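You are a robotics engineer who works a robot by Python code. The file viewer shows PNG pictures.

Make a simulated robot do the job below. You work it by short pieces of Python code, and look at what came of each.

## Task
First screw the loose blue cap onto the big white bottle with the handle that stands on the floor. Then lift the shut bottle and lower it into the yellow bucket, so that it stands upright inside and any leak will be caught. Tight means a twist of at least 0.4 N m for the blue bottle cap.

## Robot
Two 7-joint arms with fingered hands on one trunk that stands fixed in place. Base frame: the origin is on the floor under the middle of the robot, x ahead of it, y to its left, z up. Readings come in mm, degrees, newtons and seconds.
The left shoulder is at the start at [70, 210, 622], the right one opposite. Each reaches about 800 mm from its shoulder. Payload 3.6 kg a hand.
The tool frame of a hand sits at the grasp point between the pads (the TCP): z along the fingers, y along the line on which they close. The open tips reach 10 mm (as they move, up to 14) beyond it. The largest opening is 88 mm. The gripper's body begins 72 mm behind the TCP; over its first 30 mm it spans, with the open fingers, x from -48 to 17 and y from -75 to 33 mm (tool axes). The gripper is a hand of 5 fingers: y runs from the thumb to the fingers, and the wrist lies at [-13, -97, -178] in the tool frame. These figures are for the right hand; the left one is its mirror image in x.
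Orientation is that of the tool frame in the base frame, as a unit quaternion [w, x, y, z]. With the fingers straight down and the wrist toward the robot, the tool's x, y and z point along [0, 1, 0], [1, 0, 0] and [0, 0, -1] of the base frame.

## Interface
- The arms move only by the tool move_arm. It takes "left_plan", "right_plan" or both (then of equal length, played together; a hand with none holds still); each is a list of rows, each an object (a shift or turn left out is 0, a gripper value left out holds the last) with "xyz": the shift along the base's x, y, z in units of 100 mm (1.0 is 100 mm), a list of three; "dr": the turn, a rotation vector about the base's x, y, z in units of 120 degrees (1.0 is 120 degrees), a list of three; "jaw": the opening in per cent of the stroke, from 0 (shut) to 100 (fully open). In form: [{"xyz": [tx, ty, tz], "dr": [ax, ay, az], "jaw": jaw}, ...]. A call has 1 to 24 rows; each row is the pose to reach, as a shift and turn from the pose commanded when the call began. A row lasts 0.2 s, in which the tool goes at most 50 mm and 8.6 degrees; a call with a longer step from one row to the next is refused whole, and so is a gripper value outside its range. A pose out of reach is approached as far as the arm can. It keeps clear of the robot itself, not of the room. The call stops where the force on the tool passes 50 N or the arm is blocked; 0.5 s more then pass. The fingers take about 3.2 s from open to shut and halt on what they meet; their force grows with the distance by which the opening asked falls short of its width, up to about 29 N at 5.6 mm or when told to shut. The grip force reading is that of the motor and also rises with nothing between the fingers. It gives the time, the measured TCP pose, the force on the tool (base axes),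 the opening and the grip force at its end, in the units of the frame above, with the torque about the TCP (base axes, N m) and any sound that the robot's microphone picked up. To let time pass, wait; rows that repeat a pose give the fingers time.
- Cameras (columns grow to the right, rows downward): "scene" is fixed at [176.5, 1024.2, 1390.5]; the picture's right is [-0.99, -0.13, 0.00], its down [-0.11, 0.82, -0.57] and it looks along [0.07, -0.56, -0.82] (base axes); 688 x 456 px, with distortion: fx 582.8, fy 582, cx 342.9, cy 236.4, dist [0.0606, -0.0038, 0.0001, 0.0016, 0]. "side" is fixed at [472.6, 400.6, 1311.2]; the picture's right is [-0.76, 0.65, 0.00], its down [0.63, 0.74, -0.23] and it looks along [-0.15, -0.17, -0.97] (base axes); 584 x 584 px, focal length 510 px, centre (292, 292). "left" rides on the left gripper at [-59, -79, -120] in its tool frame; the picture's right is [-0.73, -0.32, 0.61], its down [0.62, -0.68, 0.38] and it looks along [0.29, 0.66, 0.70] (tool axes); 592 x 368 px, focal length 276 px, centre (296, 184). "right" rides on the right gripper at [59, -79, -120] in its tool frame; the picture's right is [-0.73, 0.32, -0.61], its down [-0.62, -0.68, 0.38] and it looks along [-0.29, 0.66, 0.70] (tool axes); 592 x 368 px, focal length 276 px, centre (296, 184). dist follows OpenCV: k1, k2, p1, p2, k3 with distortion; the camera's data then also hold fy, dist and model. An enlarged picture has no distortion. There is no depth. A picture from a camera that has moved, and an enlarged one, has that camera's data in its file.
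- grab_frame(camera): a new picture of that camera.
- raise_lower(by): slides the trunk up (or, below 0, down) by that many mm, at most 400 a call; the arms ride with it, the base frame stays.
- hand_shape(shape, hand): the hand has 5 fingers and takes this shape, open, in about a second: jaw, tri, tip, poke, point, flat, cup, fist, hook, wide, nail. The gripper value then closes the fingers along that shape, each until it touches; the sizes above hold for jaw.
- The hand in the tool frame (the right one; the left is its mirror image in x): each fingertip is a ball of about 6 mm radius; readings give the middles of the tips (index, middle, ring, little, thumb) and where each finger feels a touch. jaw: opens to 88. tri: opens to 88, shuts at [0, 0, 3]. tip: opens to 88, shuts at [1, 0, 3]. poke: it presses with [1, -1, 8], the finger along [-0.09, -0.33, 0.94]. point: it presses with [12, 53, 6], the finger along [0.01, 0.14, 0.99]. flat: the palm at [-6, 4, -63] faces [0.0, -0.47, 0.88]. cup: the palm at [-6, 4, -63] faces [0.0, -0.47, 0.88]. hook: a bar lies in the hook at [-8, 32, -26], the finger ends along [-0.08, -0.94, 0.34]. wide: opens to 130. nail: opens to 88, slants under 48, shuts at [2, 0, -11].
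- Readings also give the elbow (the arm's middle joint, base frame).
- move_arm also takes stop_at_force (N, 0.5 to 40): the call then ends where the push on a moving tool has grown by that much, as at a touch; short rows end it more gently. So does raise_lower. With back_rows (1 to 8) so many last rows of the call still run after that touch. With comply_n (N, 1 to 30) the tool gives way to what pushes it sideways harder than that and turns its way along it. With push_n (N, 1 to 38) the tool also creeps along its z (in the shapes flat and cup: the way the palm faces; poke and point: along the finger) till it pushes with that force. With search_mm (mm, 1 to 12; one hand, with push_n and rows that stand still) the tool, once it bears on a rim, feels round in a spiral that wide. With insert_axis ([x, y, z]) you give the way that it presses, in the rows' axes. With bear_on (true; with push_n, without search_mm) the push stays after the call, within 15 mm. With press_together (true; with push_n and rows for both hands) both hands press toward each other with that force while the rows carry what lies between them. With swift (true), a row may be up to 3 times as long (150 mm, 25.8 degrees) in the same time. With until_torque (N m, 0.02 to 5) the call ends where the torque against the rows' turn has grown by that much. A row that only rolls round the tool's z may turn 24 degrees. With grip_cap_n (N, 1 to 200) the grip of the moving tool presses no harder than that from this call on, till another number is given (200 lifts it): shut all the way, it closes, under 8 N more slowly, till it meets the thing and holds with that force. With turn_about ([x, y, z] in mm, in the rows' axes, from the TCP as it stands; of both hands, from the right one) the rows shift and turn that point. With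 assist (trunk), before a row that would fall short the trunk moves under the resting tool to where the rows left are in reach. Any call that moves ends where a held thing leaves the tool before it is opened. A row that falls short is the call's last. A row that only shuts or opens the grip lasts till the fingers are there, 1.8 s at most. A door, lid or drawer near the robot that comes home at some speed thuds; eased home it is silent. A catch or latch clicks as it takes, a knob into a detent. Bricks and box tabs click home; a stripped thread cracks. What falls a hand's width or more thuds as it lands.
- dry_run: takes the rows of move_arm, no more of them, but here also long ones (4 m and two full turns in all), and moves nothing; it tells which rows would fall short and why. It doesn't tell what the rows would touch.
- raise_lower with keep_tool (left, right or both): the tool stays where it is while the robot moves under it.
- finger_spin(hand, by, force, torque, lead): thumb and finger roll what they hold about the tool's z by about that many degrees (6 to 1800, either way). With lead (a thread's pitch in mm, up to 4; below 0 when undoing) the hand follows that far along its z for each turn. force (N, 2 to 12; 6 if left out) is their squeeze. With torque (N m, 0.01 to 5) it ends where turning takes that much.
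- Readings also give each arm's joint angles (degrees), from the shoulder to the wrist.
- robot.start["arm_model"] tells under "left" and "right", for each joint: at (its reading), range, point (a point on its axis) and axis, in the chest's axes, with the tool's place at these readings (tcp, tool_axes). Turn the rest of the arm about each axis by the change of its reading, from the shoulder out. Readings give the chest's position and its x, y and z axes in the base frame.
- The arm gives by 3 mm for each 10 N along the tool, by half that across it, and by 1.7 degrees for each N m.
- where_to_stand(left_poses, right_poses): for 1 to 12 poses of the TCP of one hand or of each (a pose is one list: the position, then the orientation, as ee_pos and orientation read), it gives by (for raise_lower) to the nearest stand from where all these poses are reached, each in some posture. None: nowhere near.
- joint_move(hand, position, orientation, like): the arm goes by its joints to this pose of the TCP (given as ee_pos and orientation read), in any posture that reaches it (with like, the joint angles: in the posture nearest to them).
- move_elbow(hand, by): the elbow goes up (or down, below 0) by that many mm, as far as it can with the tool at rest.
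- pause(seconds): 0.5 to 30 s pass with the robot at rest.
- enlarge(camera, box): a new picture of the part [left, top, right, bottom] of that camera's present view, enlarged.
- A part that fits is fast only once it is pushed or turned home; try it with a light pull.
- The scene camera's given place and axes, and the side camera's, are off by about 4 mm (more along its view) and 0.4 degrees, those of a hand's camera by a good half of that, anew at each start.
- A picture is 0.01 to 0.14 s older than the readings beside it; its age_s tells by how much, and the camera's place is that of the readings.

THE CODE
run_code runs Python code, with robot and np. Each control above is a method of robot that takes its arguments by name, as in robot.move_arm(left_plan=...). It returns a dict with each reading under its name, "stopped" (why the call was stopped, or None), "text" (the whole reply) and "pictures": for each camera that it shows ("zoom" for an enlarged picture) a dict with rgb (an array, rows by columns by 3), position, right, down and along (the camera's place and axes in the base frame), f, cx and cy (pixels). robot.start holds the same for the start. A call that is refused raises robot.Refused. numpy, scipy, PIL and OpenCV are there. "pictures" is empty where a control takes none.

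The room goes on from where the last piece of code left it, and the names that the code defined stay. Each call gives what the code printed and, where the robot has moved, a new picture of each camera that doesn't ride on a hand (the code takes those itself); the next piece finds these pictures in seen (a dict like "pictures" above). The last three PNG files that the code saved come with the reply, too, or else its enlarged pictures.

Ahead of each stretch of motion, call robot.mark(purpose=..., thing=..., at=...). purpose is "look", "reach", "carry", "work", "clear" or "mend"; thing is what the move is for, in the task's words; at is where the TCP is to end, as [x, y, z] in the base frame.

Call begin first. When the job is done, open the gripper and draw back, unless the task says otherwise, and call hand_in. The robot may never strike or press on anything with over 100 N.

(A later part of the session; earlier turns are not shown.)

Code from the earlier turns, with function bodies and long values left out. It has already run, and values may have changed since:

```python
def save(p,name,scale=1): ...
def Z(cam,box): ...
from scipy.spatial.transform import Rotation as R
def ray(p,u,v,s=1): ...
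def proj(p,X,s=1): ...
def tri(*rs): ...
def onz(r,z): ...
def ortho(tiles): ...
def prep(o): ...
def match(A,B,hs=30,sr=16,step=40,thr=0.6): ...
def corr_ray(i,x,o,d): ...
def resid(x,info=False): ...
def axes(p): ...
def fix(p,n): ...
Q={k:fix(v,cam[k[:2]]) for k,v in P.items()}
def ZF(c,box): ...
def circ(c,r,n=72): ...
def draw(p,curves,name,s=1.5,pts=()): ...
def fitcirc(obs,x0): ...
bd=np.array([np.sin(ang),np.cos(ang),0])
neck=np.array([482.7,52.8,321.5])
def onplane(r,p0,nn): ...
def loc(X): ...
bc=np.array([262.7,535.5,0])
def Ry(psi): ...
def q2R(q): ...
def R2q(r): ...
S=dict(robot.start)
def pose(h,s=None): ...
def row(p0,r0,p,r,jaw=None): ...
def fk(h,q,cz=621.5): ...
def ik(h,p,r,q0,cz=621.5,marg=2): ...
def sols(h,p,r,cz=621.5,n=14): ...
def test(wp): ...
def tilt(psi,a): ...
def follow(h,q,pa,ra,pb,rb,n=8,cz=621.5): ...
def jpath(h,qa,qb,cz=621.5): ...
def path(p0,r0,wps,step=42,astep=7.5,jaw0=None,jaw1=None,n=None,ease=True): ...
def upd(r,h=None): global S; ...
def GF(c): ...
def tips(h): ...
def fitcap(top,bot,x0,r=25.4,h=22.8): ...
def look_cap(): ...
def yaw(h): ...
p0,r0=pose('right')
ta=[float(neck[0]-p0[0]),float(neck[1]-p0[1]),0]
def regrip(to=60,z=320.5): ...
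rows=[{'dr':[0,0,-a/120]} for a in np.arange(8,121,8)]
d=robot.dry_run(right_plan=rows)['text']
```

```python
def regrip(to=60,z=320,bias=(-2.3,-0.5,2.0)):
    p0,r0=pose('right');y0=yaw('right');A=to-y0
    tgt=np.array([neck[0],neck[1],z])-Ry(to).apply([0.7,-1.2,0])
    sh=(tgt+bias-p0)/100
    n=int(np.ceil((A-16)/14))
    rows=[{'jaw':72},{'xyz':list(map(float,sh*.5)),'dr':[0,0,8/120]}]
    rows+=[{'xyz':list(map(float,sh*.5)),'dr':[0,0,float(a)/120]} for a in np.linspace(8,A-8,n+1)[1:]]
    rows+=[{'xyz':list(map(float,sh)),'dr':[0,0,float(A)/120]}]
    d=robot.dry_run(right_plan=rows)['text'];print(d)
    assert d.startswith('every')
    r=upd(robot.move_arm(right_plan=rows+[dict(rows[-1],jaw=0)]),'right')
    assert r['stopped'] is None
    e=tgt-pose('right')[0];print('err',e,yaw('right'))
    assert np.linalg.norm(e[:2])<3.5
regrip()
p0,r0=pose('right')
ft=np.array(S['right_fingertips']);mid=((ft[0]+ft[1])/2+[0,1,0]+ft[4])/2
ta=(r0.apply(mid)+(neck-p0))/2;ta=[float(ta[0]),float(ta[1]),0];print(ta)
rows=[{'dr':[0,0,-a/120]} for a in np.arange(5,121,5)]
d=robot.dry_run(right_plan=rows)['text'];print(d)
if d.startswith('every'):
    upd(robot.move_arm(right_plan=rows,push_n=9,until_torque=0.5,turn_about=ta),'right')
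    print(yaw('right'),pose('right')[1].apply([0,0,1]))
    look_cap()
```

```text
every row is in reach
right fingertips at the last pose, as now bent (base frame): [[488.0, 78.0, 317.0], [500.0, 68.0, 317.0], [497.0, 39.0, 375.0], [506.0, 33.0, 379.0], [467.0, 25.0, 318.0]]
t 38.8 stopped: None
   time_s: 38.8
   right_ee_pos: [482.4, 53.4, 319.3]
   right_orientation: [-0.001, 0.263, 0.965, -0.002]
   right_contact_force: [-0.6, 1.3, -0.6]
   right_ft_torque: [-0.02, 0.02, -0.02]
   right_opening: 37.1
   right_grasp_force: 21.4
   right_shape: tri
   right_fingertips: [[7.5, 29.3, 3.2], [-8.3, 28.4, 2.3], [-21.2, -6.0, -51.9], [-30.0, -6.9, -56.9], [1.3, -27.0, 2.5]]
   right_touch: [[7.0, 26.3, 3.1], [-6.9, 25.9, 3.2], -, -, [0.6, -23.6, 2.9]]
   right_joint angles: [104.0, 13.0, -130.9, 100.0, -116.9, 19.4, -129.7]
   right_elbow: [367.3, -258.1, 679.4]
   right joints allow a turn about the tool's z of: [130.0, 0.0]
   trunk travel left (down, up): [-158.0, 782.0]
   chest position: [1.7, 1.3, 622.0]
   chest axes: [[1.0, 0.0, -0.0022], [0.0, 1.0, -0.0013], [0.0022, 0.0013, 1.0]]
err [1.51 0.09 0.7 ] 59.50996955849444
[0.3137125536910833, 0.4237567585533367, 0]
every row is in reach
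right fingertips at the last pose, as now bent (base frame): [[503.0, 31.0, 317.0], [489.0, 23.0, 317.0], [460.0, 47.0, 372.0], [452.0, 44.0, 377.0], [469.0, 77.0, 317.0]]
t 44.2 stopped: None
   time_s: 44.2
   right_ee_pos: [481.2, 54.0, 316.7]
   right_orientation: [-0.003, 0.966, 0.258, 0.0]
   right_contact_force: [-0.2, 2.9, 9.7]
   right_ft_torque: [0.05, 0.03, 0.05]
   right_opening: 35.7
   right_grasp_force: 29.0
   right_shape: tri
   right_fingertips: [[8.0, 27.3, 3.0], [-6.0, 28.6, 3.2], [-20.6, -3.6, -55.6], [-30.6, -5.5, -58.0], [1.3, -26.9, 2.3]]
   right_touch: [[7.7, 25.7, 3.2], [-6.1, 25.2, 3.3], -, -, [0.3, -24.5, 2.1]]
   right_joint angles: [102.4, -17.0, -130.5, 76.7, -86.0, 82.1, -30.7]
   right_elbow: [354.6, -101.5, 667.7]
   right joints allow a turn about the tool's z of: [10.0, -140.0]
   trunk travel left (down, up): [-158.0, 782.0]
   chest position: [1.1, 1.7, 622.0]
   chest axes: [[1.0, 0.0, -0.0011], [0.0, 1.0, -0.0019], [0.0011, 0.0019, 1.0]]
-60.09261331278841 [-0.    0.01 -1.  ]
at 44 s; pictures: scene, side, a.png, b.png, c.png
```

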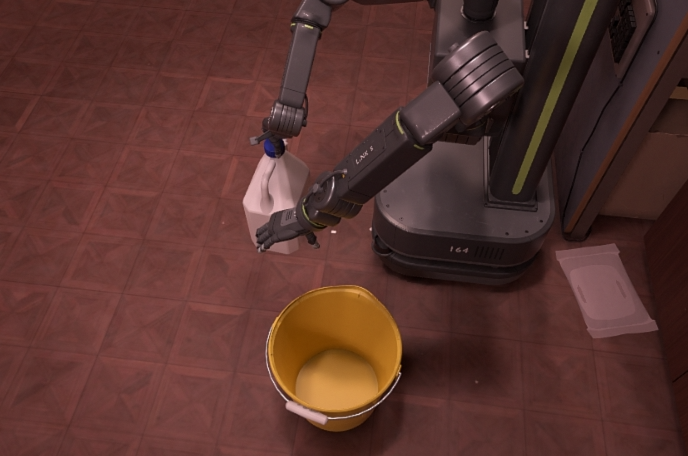

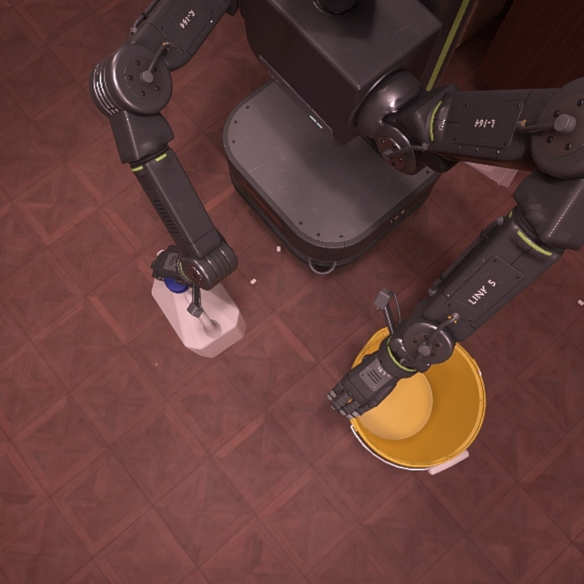

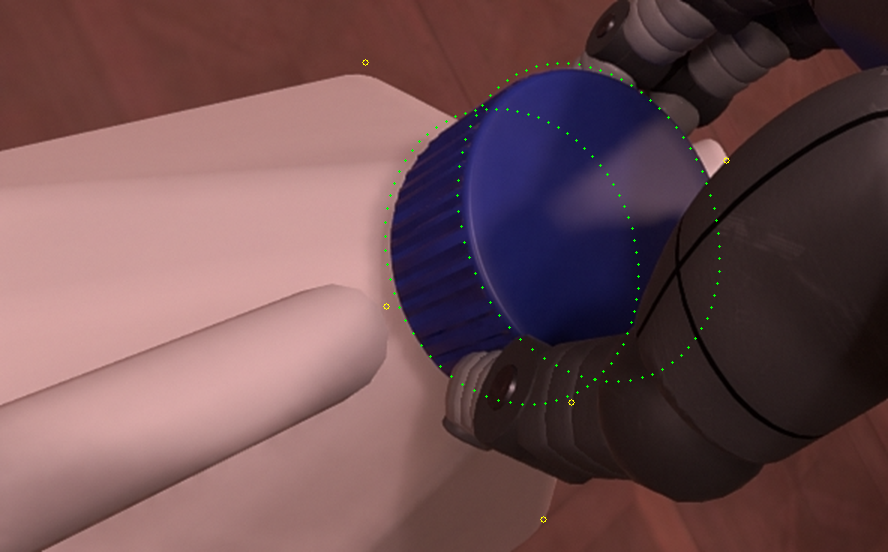

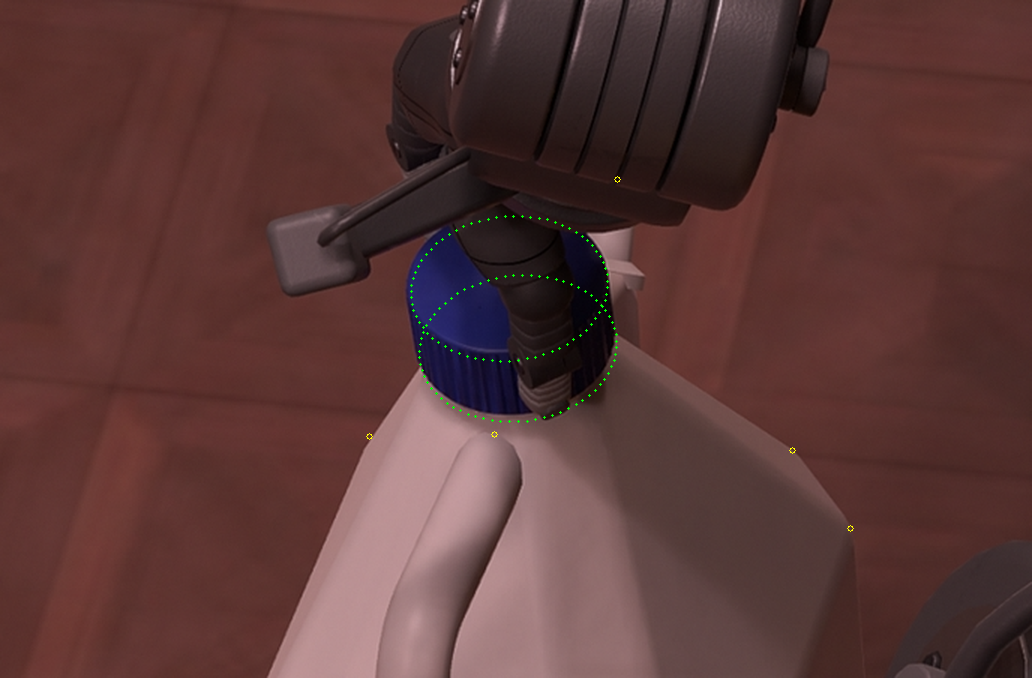

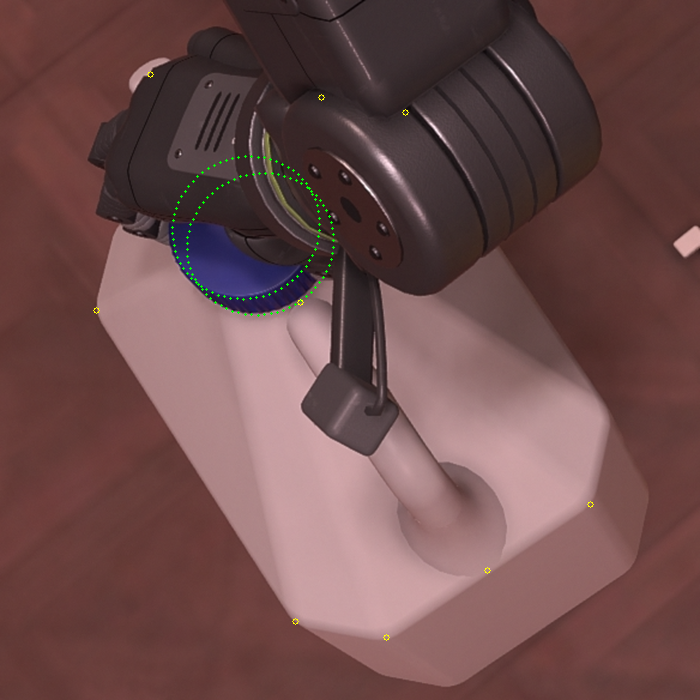

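```python
def stroke(push=9,tq=0.5):
    p0,r0=pose('right')
    ft=np.array(S['right_fingertips']);mid=((ft[0]+ft[1])/2+[0,1,0]+ft[4])/2
    ta=(r0.apply(mid)+(neck-p0))/2;ta=[float(ta[0]),float(ta[1]),0];print(ta)
    rows=[{'dr':[0,0,-a/120]} for a in np.arange(5,121,5)]
    d=robot.dry_run(right_plan=rows)['text'];print(d)
    assert d.startswith('every')
    upd(robot.move_arm(right_plan=rows,push_n=push,until_torque=tq,turn_about=ta),'right')
    print(yaw('right'),pose('right')[1].apply([0,0,1]))
regrip(z=319.5,bias=(-1.3,-0.5,3.0))
stroke()
look_cap()
```

```text
every row is in reach
right fingertips at the last pose, as now bent (base frame): [[490.0, 80.0, 317.0], [503.0, 73.0, 317.0], [499.0, 38.0, 375.0], [508.0, 32.0, 379.0], [469.0, 29.0, 318.0]]
t 50.3 stopped: None
   time_s: 50.3
   right_ee_pos: [483.5, 52.1, 318.7]
   right_orientation: [0.001, 0.262, 0.965, -0.003]
   right_contact_force: [0.6, -0.2, 0.9]
   right_ft_torque: [-0.02, 0.01, -0.03]
   right_opening: 36.6
   right_grasp_force: 28.5
   right_shape: tri
   right_fingertips: [[8.0, 29.0, 2.7], [-9.3, 28.2, 2.9], [-21.4, -5.6, -52.0], [-29.7, -7.0, -57.7], [-0.4, -26.5, 3.1]]
   right_touch: [[6.8, 26.3, 3.2], [-6.9, 24.5, 3.9], -, -, [0.4, -22.9, 2.8]]
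   right_joint angles: [103.9, 13.0, -130.8, 99.7, -115.8, 19.4, -131.1]
   right_elbow: [369.2, -258.1, 675.3]
   right joints allow a turn about the tool's z of: [130.0, 0.0]
   trunk travel left (down, up): [-158.0, 782.0]
   chest position: [1.3, 0.3, 623.0]
   chest axes: [[1.0, 0.0, -0.0023], [0.0, 1.0, -0.0012], [0.0023, 0.0012, 1.0]]
err [0.41 1.39 0.8 ] 59.619897208969014
[0.21892370226796887, 0.8765104577653877, 0]
every row is in reach
right fingertips at the last pose, as now bent (base frame): [[504.0, 31.0, 317.0], [489.0, 23.0, 317.0], [462.0, 47.0, 372.0], [454.0, 43.0, 377.0], [470.0, 76.0, 317.0]]
t 55.1 stopped: stopped in row 20 (right hand): the torque grew by the amount asked; the commanded pose is now the measured one
   time_s: 55.1
   right_ee_pos: [481.7, 54.8, 317.0]
   right_orientation: [-0.001, 0.87, 0.493, 0.001]
   right_contact_force: [-2.4, -2.1, 3.4]
   right_ft_torque: [0.01, 0.0, 0.56]
   right_opening: 34.7
   right_grasp_force: 29.6
   right_shape: tri
   right_fingertips: [[9.4, 27.0, 2.5], [-7.0, 27.0, 3.0], [-21.4, -4.0, -54.6], [-30.9, -5.6, -59.0], [-3.9, -28.3, 1.9]]
   right_touch: [[8.4, 23.9, 3.6], [-6.4, 24.2, 3.4], -, -, [-2.6, -25.3, 1.7]]
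   right_joint angles: [98.6, -5.7, -122.5, 91.5, -111.7, 80.5, -45.2]
   right_elbow: [370.2, -156.1, 650.6]
   right joints allow a turn about the tool's z of: [40.0, -100.0]
   trunk travel left (down, up): [-157.0, 783.0]
   chest position: [0.9, 0.3, 622.9]
   chest axes: [[1.0, -0.0003, -0.0017], [0.0003, 1.0, -0.0014], [0.0017, 0.0014, 1.0]]
   stopped in row 20 (right hand): the torque grew by the amount asked; the commanded pose is now the measured one
-30.92237659199113 [ 0.  0. -1.]
at 55 s; pictures: scene, side, a.png, b.png, c.png
```

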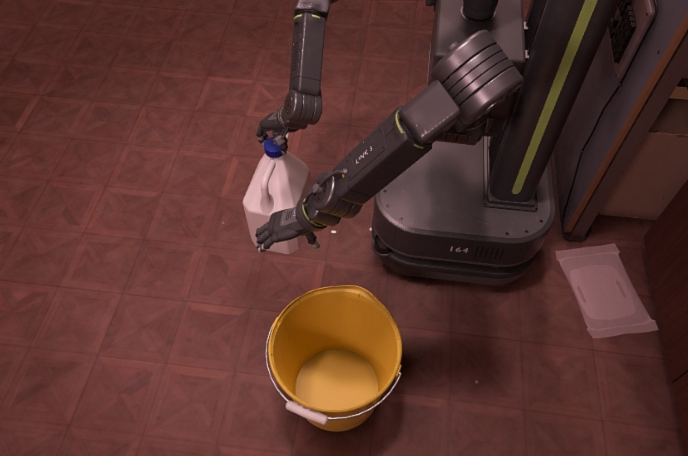

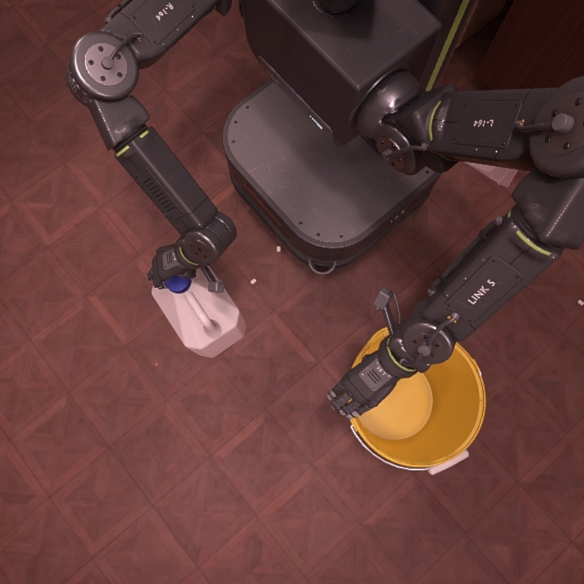

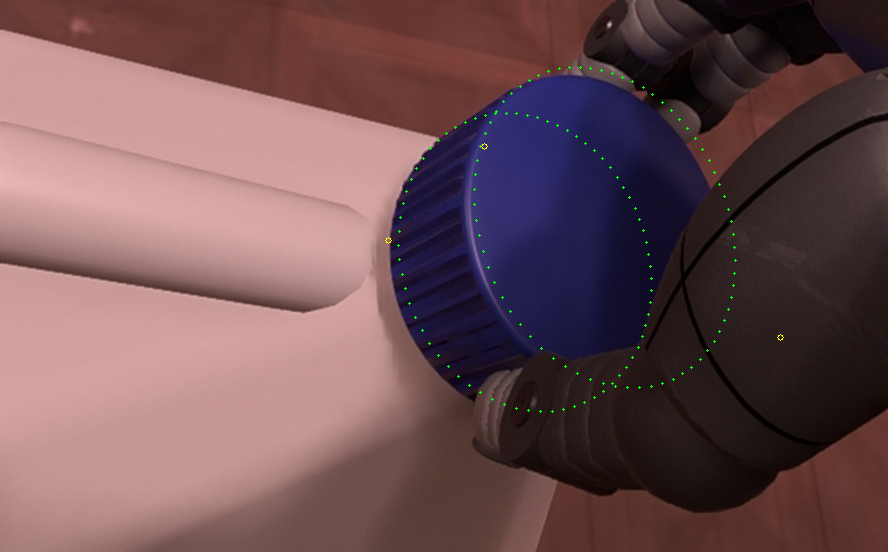

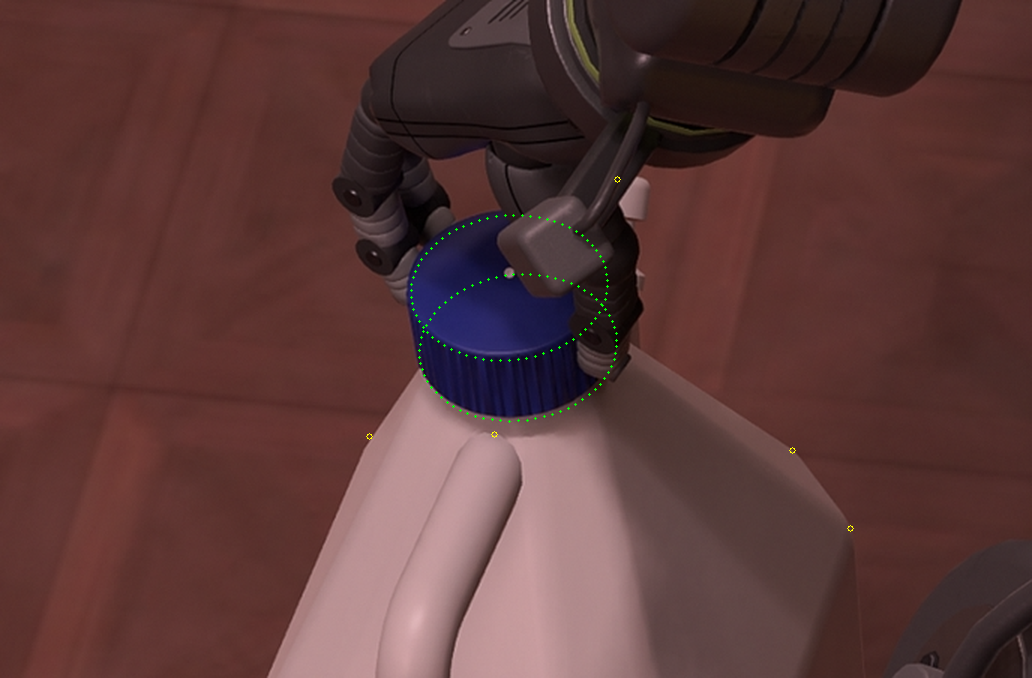

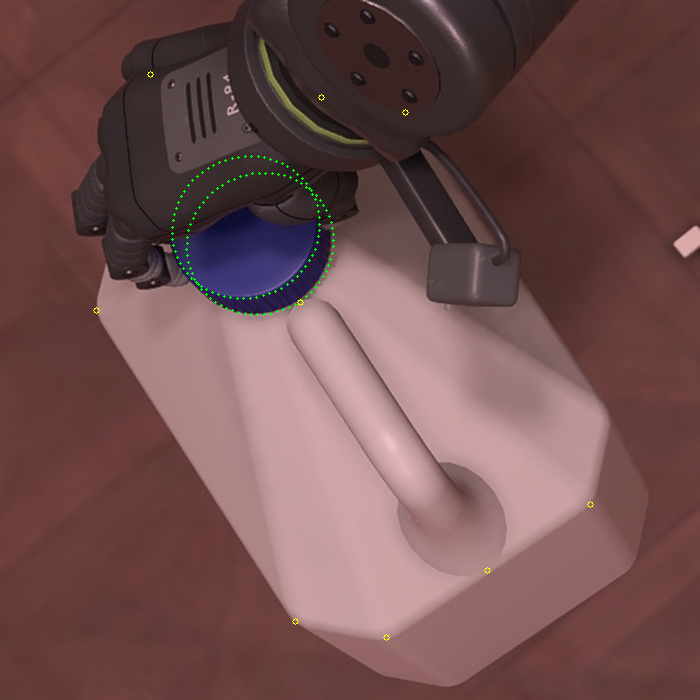

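```python
pl,rl=pose('left');print(pl,S['left_joint angles'])
G0=neck+bd*48;G0[2]=286
def endp(ps,z):
    d=R.from_euler('z',ps,degrees=True).apply([0,25,0]);return bc+d+[0,0,z]
for pe in (-5.6,15,35,55):
    wp=[(G0+[-20,60,130],Ry(-5)),(G0+[0,0,70],Ry(-5.6)),(G0,Ry(-5.6)),(G0+[0,0,100],Ry(-5.6)),(G0+[0,0,200],Ry(-5.6)),(G0+[-50,100,295],Ry(-5.6+(pe+5.6)*.3)),((G0+[0,0,300]+endp(pe,586))/2,Ry(-5.6+(pe+5.6)*.6)),(endp(pe,580),Ry(pe)),(endp(pe,480),Ry(pe)),(endp(pe,380),Ry(pe)),(endp(pe,290),Ry(pe)),(endp(pe,420),Ry(pe))]
    print(pe,robot.dry_run(left_plan=[row(pl,rl,*w) for w in wp])['text'].split('\n')[0])
    q=np.array(S['left_joint angles']);a=(pl,rl)
    for w in wp:
        q,e=follow('left',q,*a,*w,4);a=w;print('    ',q.round(),round(e,1),fk('left',q)[2][3].round())
```

```text
[362.4 427.9 465.3] [2.3, 146.9, -43.3, 130.8, 51.5, 4.7, 76.2]
-5.6 left hand would fall short: row 2, 3, 4, 5 (row 2: the arm would meet the other arm; short by 86.0 mm and 0.0 degrees; another posture of the arm reaches the last pose; with assist the robot looks for a place from which the rows are in reach)
     [-45. 145.  30. 130.  51. -42. 104.] 0.0 [270. 374. 790.]
     [-64. 145.  43. 123.  44. -47. 105.] 19.9 [315. 370. 719.]
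     [-64. 145.  31. 122.  29. -36. 116.] 59.8 [314. 373. 714.]
     [-64. 145.  48. 123.  50. -53. 100.] 44.2 [315. 368. 721.]
     [-53. 143.  56. 123.  70. -59.  86.] 0.0 [286. 375. 766.]
     [-35. 119.  58. 130.  88. -69.  62.] 0.0 [180. 466. 753.]
     [ 37. 111. -14. 133.  99. -64.  34.] 0.0 [ 32. 500. 720.]
     [ 70. 129. -60. 105. 122. -67. -26.] 0.0 [-90. 463. 694.]
     [ 74. 130. -79. 111. 117. -52. -31.] 0.0 [-97. 463. 676.]
     [ 76. 126. -97. 110. 114. -38. -36.] 0.0 [-84. 475. 656.]
     [  82.  119. -116.  104.  116.  -25.  -44.] 0.0 [-58. 490. 626.]
     [ 75. 128. -90. 111. 115. -44. -34.] 0.0 [-92. 469. 664.]
15 left hand would fall short: row 2, 3, 4, 5 (row 2: the arm would meet the other arm; short by 86.0 mm and 0.0 degrees; another posture of the arm reaches the last pose; with assist the robot looks for a place from which the rows are in reach)
     [-45. 145.  30. 130.  51. -42. 104.] 0.0 [270. 374. 790.]
     [-64. 145.  43. 123.  44. -47. 105.] 19.9 [315. 370. 719.]
     [-64. 145.  31. 122.  29. -36. 116.] 59.8 [314. 373. 714.]
     [-64. 145.  48. 123.  50. -53. 100.] 44.2 [315. 368. 721.]
     [-53. 143.  56. 123.  70. -59.  86.] 0.0 [286. 375. 766.]
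     [-35. 121.  57. 131.  86. -71.  70.] 0.0 [184. 460. 761.]
     [ 34. 108.  -8. 136.  92. -73.  51.] 0.0 [ 43. 503. 713.]
     [ 70. 134. -59. 114. 109. -62.   0.] 0.0 [-110.  446.  703.]
     [ 72. 135. -78. 120. 100. -46.   1.] 0.0 [-115.  448.  687.]
     [ 73. 130. -97. 119.  86. -30.   6.] 0.0 [-98. 464. 671.]
     [  79.  122. -116.  112.   69.  -19.   17.] 0.0 [-71. 484. 637.]
     [ 75. 132. -90. 120.  91. -38.   3.] 0.0 [-109.  456.  670.]
35 left hand would fall short: row 2, 3, 4, 5 (row 2: the arm would meet the other arm; short by 86.0 mm and 0.0 degrees; another posture of the arm reaches the last pose; with assist the robot looks for a place from which the rows are in reach)
     [-45. 145.  30. 130.  51. -42. 104.] 0.0 [270. 374. 790.]
     [-64. 145.  43. 123.  44. -47. 105.] 19.9 [315. 370. 719.]
     [-64. 145.  31. 122.  29. -36. 116.] 59.8 [314. 373. 714.]
     [-64. 145.  48. 123.  50. -53. 100.] 44.2 [315. 368. 721.]
     [-53. 143.  56. 123.  70. -59.  86.] 0.0 [286. 375. 766.]
     [-34. 123.  57. 131.  86. -74.  77.] 0.0 [189. 453. 770.]
     [ 25. 109.   2. 139.  89. -79.  67.] 0.0 [ 54. 500. 725.]
     [ 65. 139. -56. 122.  98. -61.  28.] 0.0 [-118.  431.  726.]
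     [ 67. 137. -76. 128.  81. -47.  37.] 0.0 [-117.  439.  708.]
     [ 72. 131. -97. 127.  58. -38.  49.] 0.0 [-103.  460.  673.]
     [  84.  125. -119.  120.   37.  -33.   61.] 0.0 [-84. 477. 623.]
     [ 72. 134. -89. 128.  67. -43.  43.] 0.0 [-113.  451.  681.]
55 left hand would fall short: row 2, 3, 4, 5 (row 2: the arm would meet the other arm; short by 86.0 mm and 0.0 degrees; another posture of the arm reaches the last pose; with assist the robot looks for a place from which the rows are in reach)
     [-45. 145.  30. 130.  51. -42. 104.] 0.0 [270. 374. 790.]
     [-64. 145.  43. 123.  44. -47. 105.] 19.9 [315. 370. 719.]
     [-64. 145.  31. 122.  29. -36. 116.] 59.8 [314. 373. 714.]
     [-64. 145.  48. 123.  50. -53. 100.] 44.2 [315. 368. 721.]
     [-53. 143.  56. 123.  70. -59.  86.] 0.0 [286. 375. 766.]
     [-34. 126.  57. 131.  86. -77.  84.] 0.0 [194. 445. 779.]
     [ 16. 117.   8. 140.  90. -79.  82.] 0.0 [ 57. 481. 767.]
     [ 58. 141. -52. 127.  89. -65.  56.] 0.0 [-111.  421.  756.]
     [ 60. 137. -71. 133.  69. -55.  69.] 0.0 [-103.  439.  734.]
     [ 63. 129. -92. 132.  44. -50.  84.] 0.0 [-81. 468. 697.]
     [  69.  118. -112.  125.   24.  -46.   99.] 0.0 [-48. 493. 656.]
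     [ 62. 132. -84. 134.  54. -52.  78.] 0.0 [-92. 456. 712.]
at 55 s; pictures: scene, side
```

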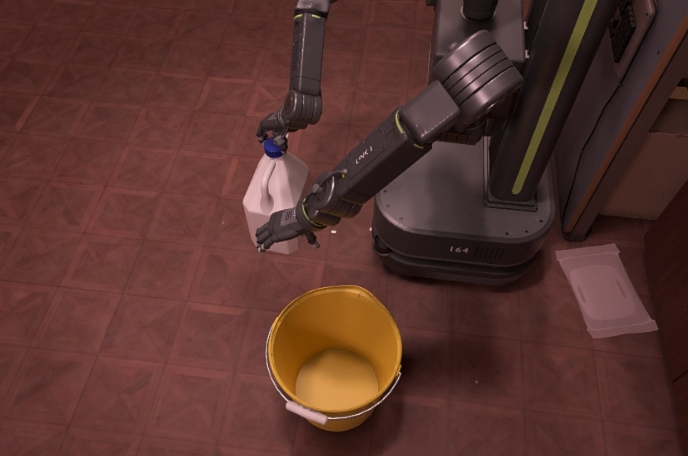

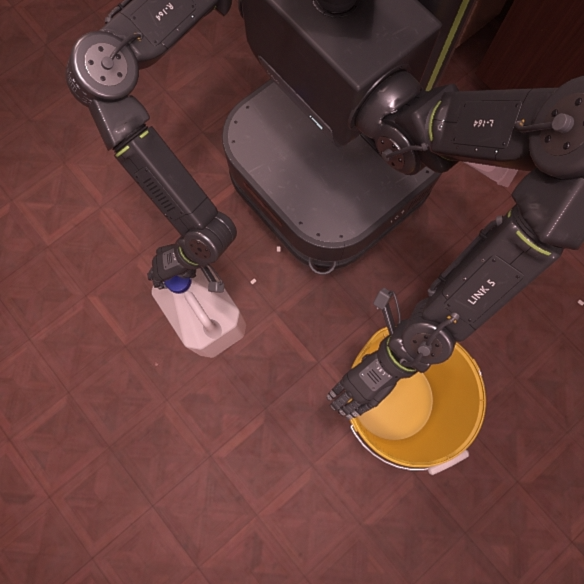

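```python
pr,rr=pose('right')
RP=np.array([480,-170,440.])
for pe in (-5.6,20,45):
    wp=[(pl+[40,-100,-10],Ry(-2)),(G0+[-20,60,130],Ry(-5)),(G0+[0,0,70],Ry(-5.6)),(G0,Ry(-5.6)),(G0+[0,0,100],Ry(-5.6)),(G0+[0,0,200],Ry(-5.6)),(G0+[-50,100,295],Ry(-5.6+(pe+5.6)*.3)),((G0+[0,0,300]+endp(pe,586))/2,Ry(-5.6+(pe+5.6)*.6)),(endp(pe,580),Ry(pe)),(endp(pe,480),Ry(pe)),(endp(pe,380),Ry(pe)),(endp(pe,290),Ry(pe)),(endp(pe,420),Ry(pe))]
    rw=[(pr+[0,-20,70],rr)]+[(RP,Ry(-15))]*(len(wp)-1)
    print(pe,robot.dry_run(left_plan=[row(pl,rl,*w) for w in wp],right_plan=[row(pr,rr,*w) for w in rw])['text'])
```

```text
-5.6 left hand would fall short: row 3, 4, 5 (row 3: joint 1, 2 at its end (1 is at the shoulder); short by 11.0 mm and 0.0 degrees; another posture of the arm reaches the last pose; with assist the robot looks for a place from which the rows are in reach)
left fingertips at the last pose, as now bent (base frame): [[313.0, 551.0, 419.0], [315.0, 564.0, 418.0], [317.0, 578.0, 421.0], [316.0, 592.0, 437.0], [215.0, 565.0, 420.0]]
right fingertips at the last pose, as now bent (base frame): [[509.0, -169.0, 437.0], [505.0, -185.0, 437.0], [471.0, -190.0, 495.0], [468.0, -199.0, 499.0], [453.0, -167.0, 438.0]]
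20 left hand would fall short: row 3, 4, 5 (row 3: joint 1, 2 at its end (1 is at the shoulder); short by 11.0 mm and 0.0 degrees; another posture of the arm reaches the last pose; with assist the robot looks for a place from which the rows are in reach)
left fingertips at the last pose, as now bent (base frame): [[301.0, 571.0, 419.0], [298.0, 585.0, 418.0], [293.0, 598.0, 421.0], [286.0, 609.0, 437.0], [207.0, 542.0, 420.0]]
right fingertips at the last pose, as now bent (base frame): [[509.0, -169.0, 437.0], [505.0, -185.0, 437.0], [471.0, -190.0, 495.0], [468.0, -199.0, 499.0], [453.0, -167.0, 438.0]]
45 left hand would fall short: row 3, 4, 5 (row 3: joint 1, 2 at its end (1 is at the shoulder); short by 11.0 mm and 0.0 degrees; another posture of the arm reaches the last pose; with assist the robot looks for a place from which the rows are in reach)
left fingertips at the last pose, as now bent (base frame): [[283.0, 584.0, 419.0], [274.0, 595.0, 418.0], [264.0, 605.0, 421.0], [253.0, 613.0, 437.0], [209.0, 518.0, 420.0]]
right fingertips at the last pose, as now bent (base frame): [[509.0, -169.0, 437.0], [505.0, -185.0, 437.0], [471.0, -190.0, 495.0], [468.0, -199.0, 499.0], [453.0, -167.0, 438.0]]
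at 55 s; pictures: scene, side
```

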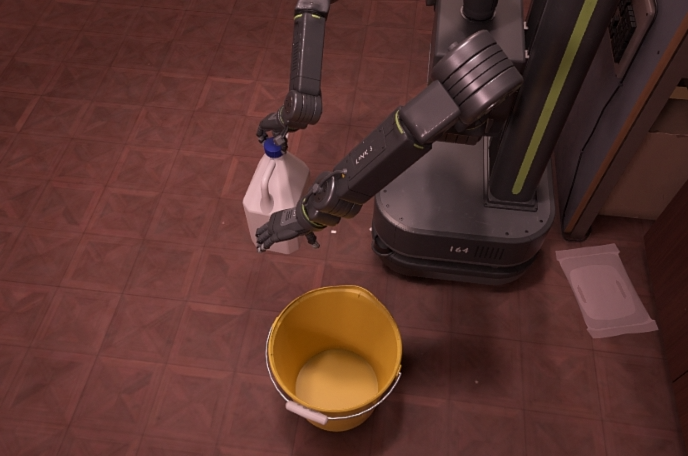

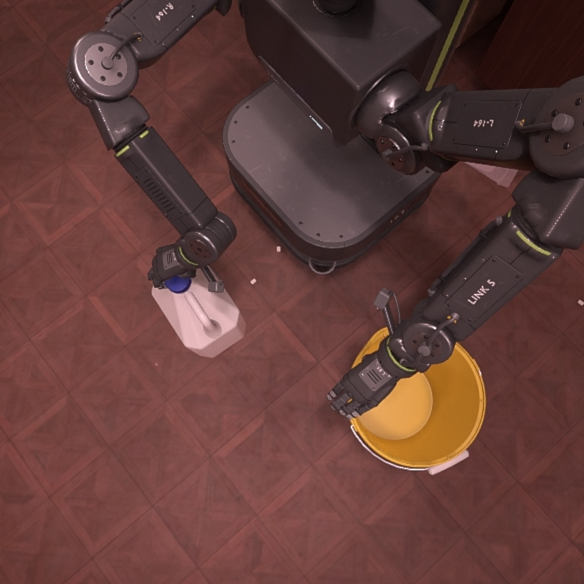

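```python
ql=np.array(S['left_joint angles'])
PRE=G0+[0,0,85]
cands=[]
for seed in ([30,30,-45,120,20,-70,50],[55,35,-65,120,30,-70,60],[85,40,-95,120,45,-55,70],[115,35,-115,120,70,-40,70]):
    q1,e=ik('left',PRE,Ry(-5.6),np.array(seed,float));print(q1,e,jpath('left',ql,q1));cands.append(q1)
    for t in np.linspace(0,1,7):
        p,r,pts=fk('left',ql+(q1-ql)*t);print('  ',p.round(),r.apply([0,0,1]),r.apply([0,1,0]),pts[3].round())
pe=20
wp=[(G0,Ry(-5.6)),(G0+[0,0,100],Ry(-5.6)),(G0+[0,0,200],Ry(-5.6)),(G0+[-50,100,295],Ry(-5.6+(pe+5.6)*.3)),((G0+[0,0,300]+endp(pe,586))/2,Ry(-5.6+(pe+5.6)*.6)),(endp(pe,580),Ry(pe)),(endp(pe,480),Ry(pe)),(endp(pe,380),Ry(pe)),(endp(pe,290),Ry(pe)),(endp(pe,420),Ry(pe))]
q=cands[2];a=(PRE,Ry(-5.6))
for w in wp:
    q,e=follow('left',q,*a,*w,4);a=w;print('    ',q.round(),round(e,1),fk('left',q)[2][3].round())
```

```text
[ 74.09  43.76 -86.57 121.84  40.68 -79.    75.89] 0.011269584526369475 (np.float64(1.29), 108, 55)
   [362. 427. 468.] [ 0.  0. -1.] [ 1. -0.  0.] [ 81. 394. 869.]
   [364. 446. 427.] [ 0.07 -0.09 -0.99] [0.98 0.18 0.05] [ 43. 460. 800.]
   [382. 422. 376.] [ 0.07 -0.18 -0.98] [0.96 0.28 0.02] [ 42. 503. 714.]
   [414. 360. 336.] [ 0.03 -0.26 -0.97] [ 0.96  0.27 -0.04] [ 78. 518. 632.]
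   [449. 274. 323.] [-0.02 -0.26 -0.96] [ 0.98  0.19 -0.07] [145. 504. 572.]
   [475. 183. 336.] [-0.05 -0.18 -0.98] [ 1.    0.05 -0.06] [226. 464. 546.]
   [487. 101. 371.] [ 0. -0. -1.] [ 1.  -0.1  0. ] [303. 401. 558.]
[ 74.09  43.76 -86.57 121.84  40.68 -79.    75.9 ] 0.005613520491842321 (np.float64(1.29), 108, 55)
   [362. 427. 468.] [ 0.  0. -1.] [ 1. -0.  0.] [ 81. 394. 869.]
   [364. 446. 427.] [ 0.07 -0.09 -0.99] [0.98 0.18 0.05] [ 43. 460. 800.]
   [382. 422. 376.] [ 0.07 -0.18 -0.98] [0.96 0.28 0.02] [ 42. 503. 714.]
   [414. 360. 336.] [ 0.03 -0.26 -0.97] [ 0.96  0.27 -0.04] [ 78. 518. 632.]
   [449. 274. 323.] [-0.02 -0.26 -0.96] [ 0.98  0.19 -0.07] [145. 504. 572.]
   [475. 183. 336.] [-0.05 -0.18 -0.98] [ 1.    0.05 -0.06] [226. 464. 546.]
   [487. 101. 371.] [ 0. -0. -1.] [ 1.  -0.1  0. ] [303. 401. 558.]
[ 84.62  43.42 -98.5  121.84  43.27 -73.67  81.99] 0.0012350122318272496 (np.float64(1.29), 105, 66)
   [362. 427. 468.] [ 0.  0. -1.] [ 1. -0.  0.] [ 81. 394. 869.]
   [361. 447. 428.] [ 0.08 -0.12 -0.99] [0.97 0.22 0.05] [ 37. 461. 798.]
   [379. 418. 375.] [ 0.09 -0.25 -0.96] [0.95 0.32 0.01] [ 35. 503. 710.]
   [413. 349. 335.] [ 0.05 -0.34 -0.94] [ 0.95  0.3  -0.06] [ 77. 518. 629.]
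   [448. 258. 324.] [-0.03 -0.35 -0.94] [ 0.98  0.2  -0.1 ] [150. 504. 577.]
   [473. 170. 338.] [-0.07 -0.23 -0.97] [ 1.    0.05 -0.08] [236. 463. 566.]
   [487. 101. 371.] [-0. -0. -1.] [ 1.  -0.1 -0. ] [311. 400. 596.]
[ 105.57   37.36 -122.63  121.85   47.06  -60.99   95.56] 0.0031864825906143903 (np.float64(1.29), 96, 92)
   [362. 427. 468.] [ 0.  0. -1.] [ 1. -0.  0.] [ 81. 394. 869.]
   [357. 444. 426.] [ 0.11 -0.2  -0.97] [0.96 0.27 0.05] [ 27. 464. 790.]
   [379. 397. 369.] [ 0.14 -0.4  -0.91] [ 0.93  0.37 -0.03] [ 29. 507. 693.]
   [417. 303. 334.] [ 0.06 -0.53 -0.84] [ 0.94  0.31 -0.13] [ 86. 518. 615.]
   [447. 201. 330.] [-0.06 -0.52 -0.85] [ 0.97  0.16 -0.17] [176. 497. 583.]
   [464. 126. 343.] [-0.12 -0.34 -0.93] [ 0.99  0.   -0.13] [265. 448. 607.]
   [487. 101. 371.] [-0.  0. -1.] [ 1.  -0.1 -0. ] [323. 376. 677.]
     [  75.   41. -103.  115.   31.  -67.   86.] 0.0 [310. 389. 552.]
     [ 86.  44. -97. 123.  46. -75.  81.] 0.0 [311. 401. 603.]
     [101.  44. -94. 123.  63. -79.  77.] 0.0 [307. 402. 665.]
     [ 134.   61. -109.  131.   83.  -79.   71.] 0.0 [200. 466. 734.]
     [ 168.   79. -143.  131.   87.  -79.   55.] 47.5 [108. 508. 692.]
     [ 89. 128. -63. 116.  96. -77.  10.] 97.7 [-98. 468. 637.]
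     [ 92. 133. -84. 122.  87. -61.  10.] 0.0 [-119.  453.  619.]
     [  94.  133. -104.  121.   75.  -46.   12.] 0.0 [-118.  453.  601.]
     [ 100.  130. -123.  114.   63.  -34.   16.] 0.0 [-103.  461.  575.]
     [ 94. 134. -96. 122.  79. -53.  11.] 0.0 [-121.  451.  604.]
at 55 s; pictures: none, as the robot has not moved
```

```python
PRE=G0+[0,0,100]
q1,e=ik('left',PRE,Ry(-5.6),np.array([84,43,-97,122,44,-75,81.]));print(q1,e)
for pe in (-5.6,20,45):
    q=q1;a=(PRE,Ry(-5.6));print(pe)
    for w in [(G0,Ry(-5.6))]+[(G0+(endp(pe,286)-G0)*t+np.array([40,20,0])*4*t*(1-t),Ry(-5.6+(pe+5.6)*t)) for t in (.25,.5,.75,1)]:
        q,e=follow('left',q,*a,*w,4);a=w;print('    ',q.round(),round(e,1),fk('left',q)[2][3].round())
pr,rr=pose('right')
RP=np.array([470,-190,420.])
robot.mark(purpose='clear',thing='blue cap',at=RP.tolist())
rows=[{'jaw':74}]+path(pr,rr,[(pr+[0,-2,38],rr),(pr+[-3,-70,85],Ry(-27)),(RP,Ry(-15))],step=38)
d=robot.dry_run(right_plan=rows)['text'];print(len(rows),d)
assert d.startswith('every')
upd(robot.move_arm(right_plan=rows),'right')
Q['sc3']=ZF('scene',[240,115,310,185]);Q['si3']=ZF('side',[135,240,255,360])
cs=[circ([neck[0],neck[1],325.5],25.2),circ([neck[0],neck[1],302.7],25.6)]
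draw(Q['sc3'],cs,'b.png',1.5);draw(Q['si3'],cs,'c.png',1.2);
```

```text
[ 85.12  43.8  -96.13 122.51  45.35 -75.33  80.6 ] 9.058662374484552e-05
-5.6
     [  74.   41. -102.  115.   31.  -68.   85.] 0.0 [309. 390. 548.]
     [  75.   65. -106.  123.   30.  -54.   75.] 0.0 [216. 477. 576.]
     [  76.   88. -108.  123.   36.  -37.   58.] 0.0 [107. 515. 603.]
     [  67.  105. -104.  116.   61.  -19.   23.] 0.0 [ 21. 514. 636.]
     [  85.  120. -118.  103.  114.  -26.  -44.] 0.0 [-60. 489. 620.]
20
     [  74.   41. -102.  115.   31.  -68.   85.] 0.0 [309. 390. 548.]
     [  74.   64. -105.  124.   28.  -60.   82.] 0.0 [221. 474. 572.]
     [  73.   86. -107.  126.   27.  -47.   76.] 0.0 [113. 514. 601.]
     [  70.  105. -108.  123.   30.  -32.   67.] 0.0 [ 15. 513. 633.]
     [  60.  118. -108.  114.   36.  -12.   61.] 0.0 [-39. 493. 675.]
45
     [  74.   41. -102.  115.   31.  -68.   85.] 0.0 [309. 390. 548.]
     [  73.   63. -104.  125.   27.  -66.   89.] 0.0 [227. 469. 567.]
     [  71.   84. -105.  129.   24.  -59.   91.] 0.0 [126. 512. 595.]
     [  69.  103. -108.  128.   22.  -49.   92.] 0.0 [ 28. 515. 629.]
     [  67.  119. -112.  122.   22.  -36.   93.] 0.0 [-48. 492. 662.]
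10 every row is in reach
right fingertips at the last pose, as now bent (base frame): [[499.0, -189.0, 417.0], [495.0, -205.0, 417.0], [461.0, -210.0, 475.0], [458.0, -219.0, 479.0], [443.0, -187.0, 418.0]]
t 59.4 stopped: None
   time_s: 59.4
   right_ee_pos: [471.5, -193.4, 421.4]
   right_orientation: [0.001, 0.798, 0.603, 0.0]
   right_contact_force: [0.1, 0.1, 0.6]
   right_ft_torque: [-0.01, -0.02, 0.0]
   right_opening: 65.1
   right_grasp_force: 0.1
   right_shape: tri
   right_fingertips: [[7.8, 38.7, 4.0], [-6.1, 39.1, 3.5], [-21.1, -6.2, -46.9], [-30.4, -7.0, -52.2], [-0.3, -39.4, 2.1]]
   right_joint angles: [124.4, 46.2, -134.6, 130.2, -123.9, 67.1, -72.8]
   right_elbow: [271.3, -413.4, 733.0]
   right joints allow a turn about the tool's z of: [90.0, -50.0]
   trunk travel left (down, up): [-157.0, 783.0]
   chest position: [0.9, -0.2, 622.7]
   chest axes: [[1.0, 0.0, -0.0018], [0.0, 1.0, -0.0005], [0.0018, 0.0005, 1.0]]
at 59 s; pictures: scene, side, b.png, c.png
```

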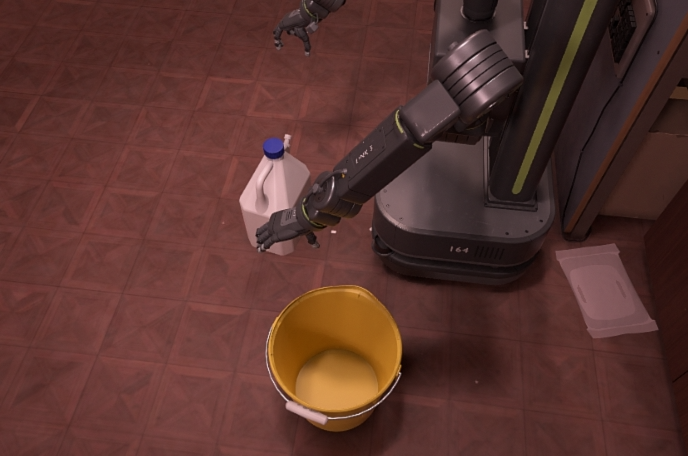

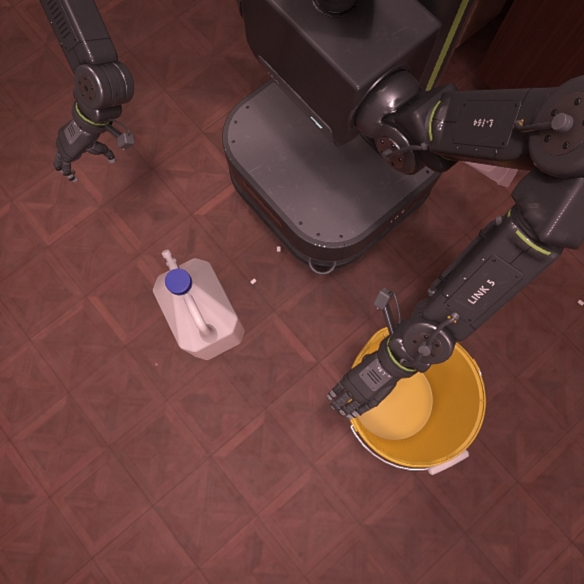

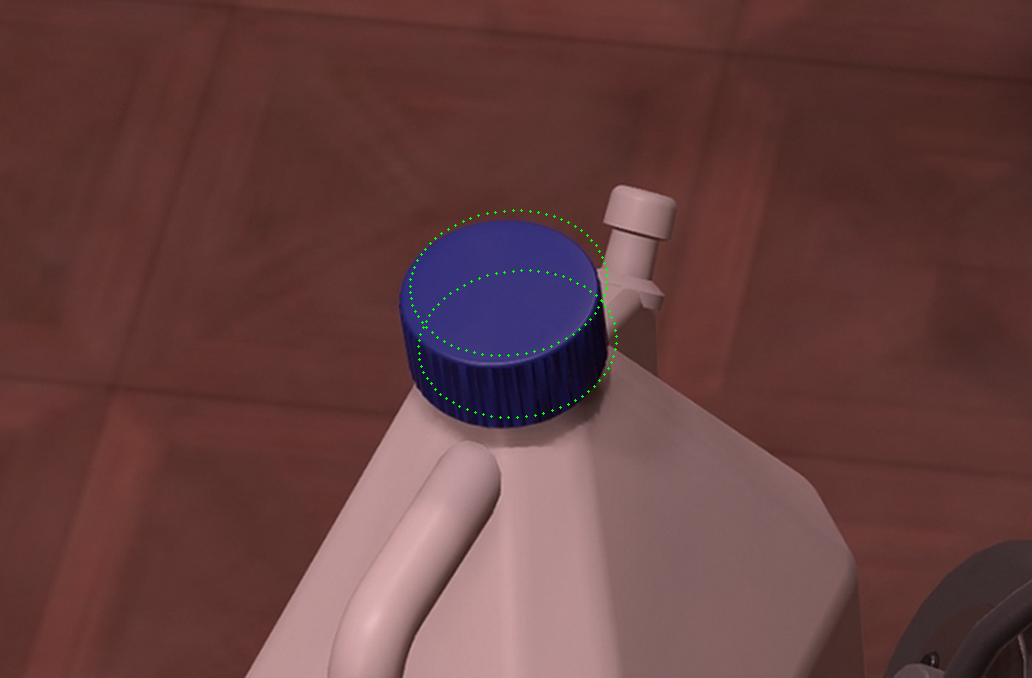

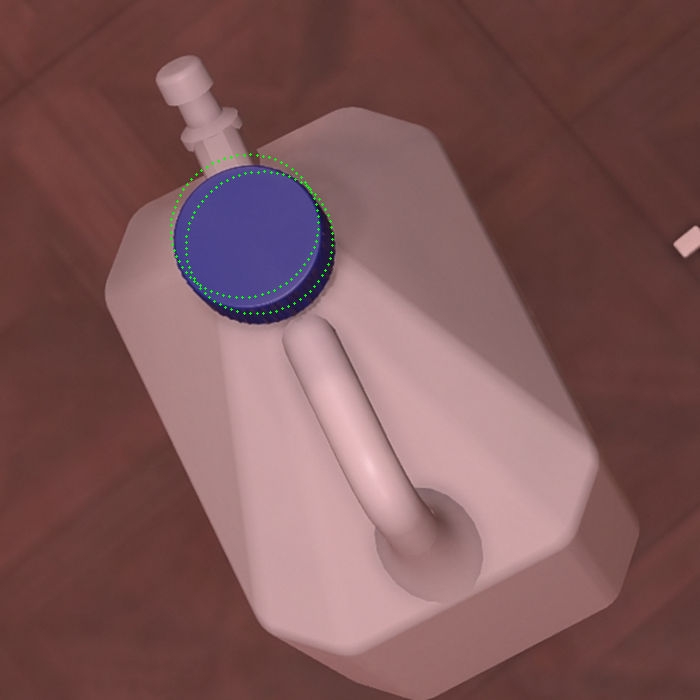

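```python
ct=tri(ray(Q['sc3'],501,293,1.5),ray(Q['si3'],248,237,1.2));print('cap',ct)
sp=tri(ray(Q['sc3'],642,196,1.5),ray(Q['si3'],179,68,1.2));print('spout',sp)
ft=onz(ray(Q['si3'],456,598,1.2),191.4);print('foot',ft)
cn=[onz(ray(Q['si3'],u,v,1.2),191) for u,v in [(104,293),(261,628),(432,129),(598,455)]];print(cn)
for a,b in ((sp[0],ft),(cn[0],cn[1]),(cn[2],cn[3])): print(np.degrees(np.arctan2((b-a)[0],(b-a)[1])))
print([onz(ray(Q['si3'],u,v,1.2),290) for u,v in [(313,345),(345,410),(377,475)]])
```

```text
cap (array([484.15,  56.38, 325.16]), array([0.17, 0.17]))
spout (array([465.86, -25.68, 279.12]), array([0.71, 0.71]))
foot [511.49 172.47 191.4 ]
[array([541.53,  -8.61, 191.  ]), array([574.42, 133.68, 191.  ]), array([404.14,  21.75, 191.  ]), array([436.24, 164.56, 191.  ])]
12.966717386162653
13.01475985690864
12.668115241305255
[array([491.1 ,  90.09, 290.  ]), array([496.84, 115.71, 290.  ]), array([502.51, 141.07, 290.  ])]
at 59 s; pictures: none, as the robot has not moved
```

```python
neck=np.array([484.2,56.4,321.5]);ang=np.radians(12.9);bd=np.array([np.sin(ang),np.cos(ang),0]);bn=np.array([np.cos(ang),-np.sin(ang),0])
PS=-12.9
G0=neck+bd*47;G0[2]=286
PRE=G0+[0,0,100]
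q1,e=ik('left',PRE,Ry(PS),np.array([78,43,-90,122,44,-75,71.]));print(q1,e)
ql=np.array(S['left_joint angles'])
for t in np.linspace(0,1,9): print(fk('left',ql+(q1-ql)*t)[0].round())
robot.mark(purpose='reach',thing='big white bottle with the handle',at=G0.tolist())
upd(robot.joint_move(hand='left',position=PRE.tolist(),orientation=R2q(Ry(PS)),like=q1.tolist()),'left')
def L2W(x,y,z): return np.array([neck[0],neck[1],0])+bn*x+bd*y+[0,0,z]
hl=np.array([L2W(0,y,z) for y,z in [(26,288),(31,288),(36,289),(42,290),(48,290),(54,291),(60,291),(70,291.5),(78,291.5),(85,291.5),(89,290),(96,283),(99,266),(101,246)]])
Q['l1']=ZF('left',[220,130,460,340])
draw(Q['l1'],[hl,circ([neck[0],neck[1],325.2],25.2)],'a.png',2,pts=list(tips('left'))+[L2W(0,120,191.4),L2W(0,23.4,293)]);
```

```text
[ 78.92  45.86 -88.76 120.84  46.09 -72.14  68.2 ] 0.0003499067094140351
[362. 428. 468.]
[364. 446. 443.]
[374. 440. 408.]
[394. 410. 374.]
[420. 360. 348.]
[448. 296. 338.]
[472. 227. 342.]
[487. 161. 360.]
[495. 102. 386.]
t 62.6 stopped: None
   time_s: 62.6
   left_ee_pos: [495.4, 102.0, 385.2]
   left_orientation: [0.001, 0.781, 0.624, -0.001]
   left_contact_force: [-0.5, -0.6, 0.1]
   left_ft_torque: [-0.03, 0.0, 0.0]
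   left_opening: 87.7
   left_grasp_force: 0.0
   left_shape: jaw
   left_fingertips: [[-5.2, 49.8, 2.3], [8.8, 49.4, 3.1], [22.5, 49.5, 0.9], [36.7, 48.2, -16.2], [-0.2, -49.9, 1.2]]
   left_joint angles: [85.9, 45.6, -96.5, 121.0, 47.4, -68.8, 72.0]
   left_elbow: [305.6, 409.9, 605.0]
   trunk travel left (down, up): [-157.0, 783.0]
   chest position: [1.6, 0.5, 621.2]
   chest axes: [[1.0, 0.0, -0.0027], [0.0, 1.0, 0.0001], [0.0027, -0.0001, 1.0]]
at 63 s; pictures: scene, side, a.png
```

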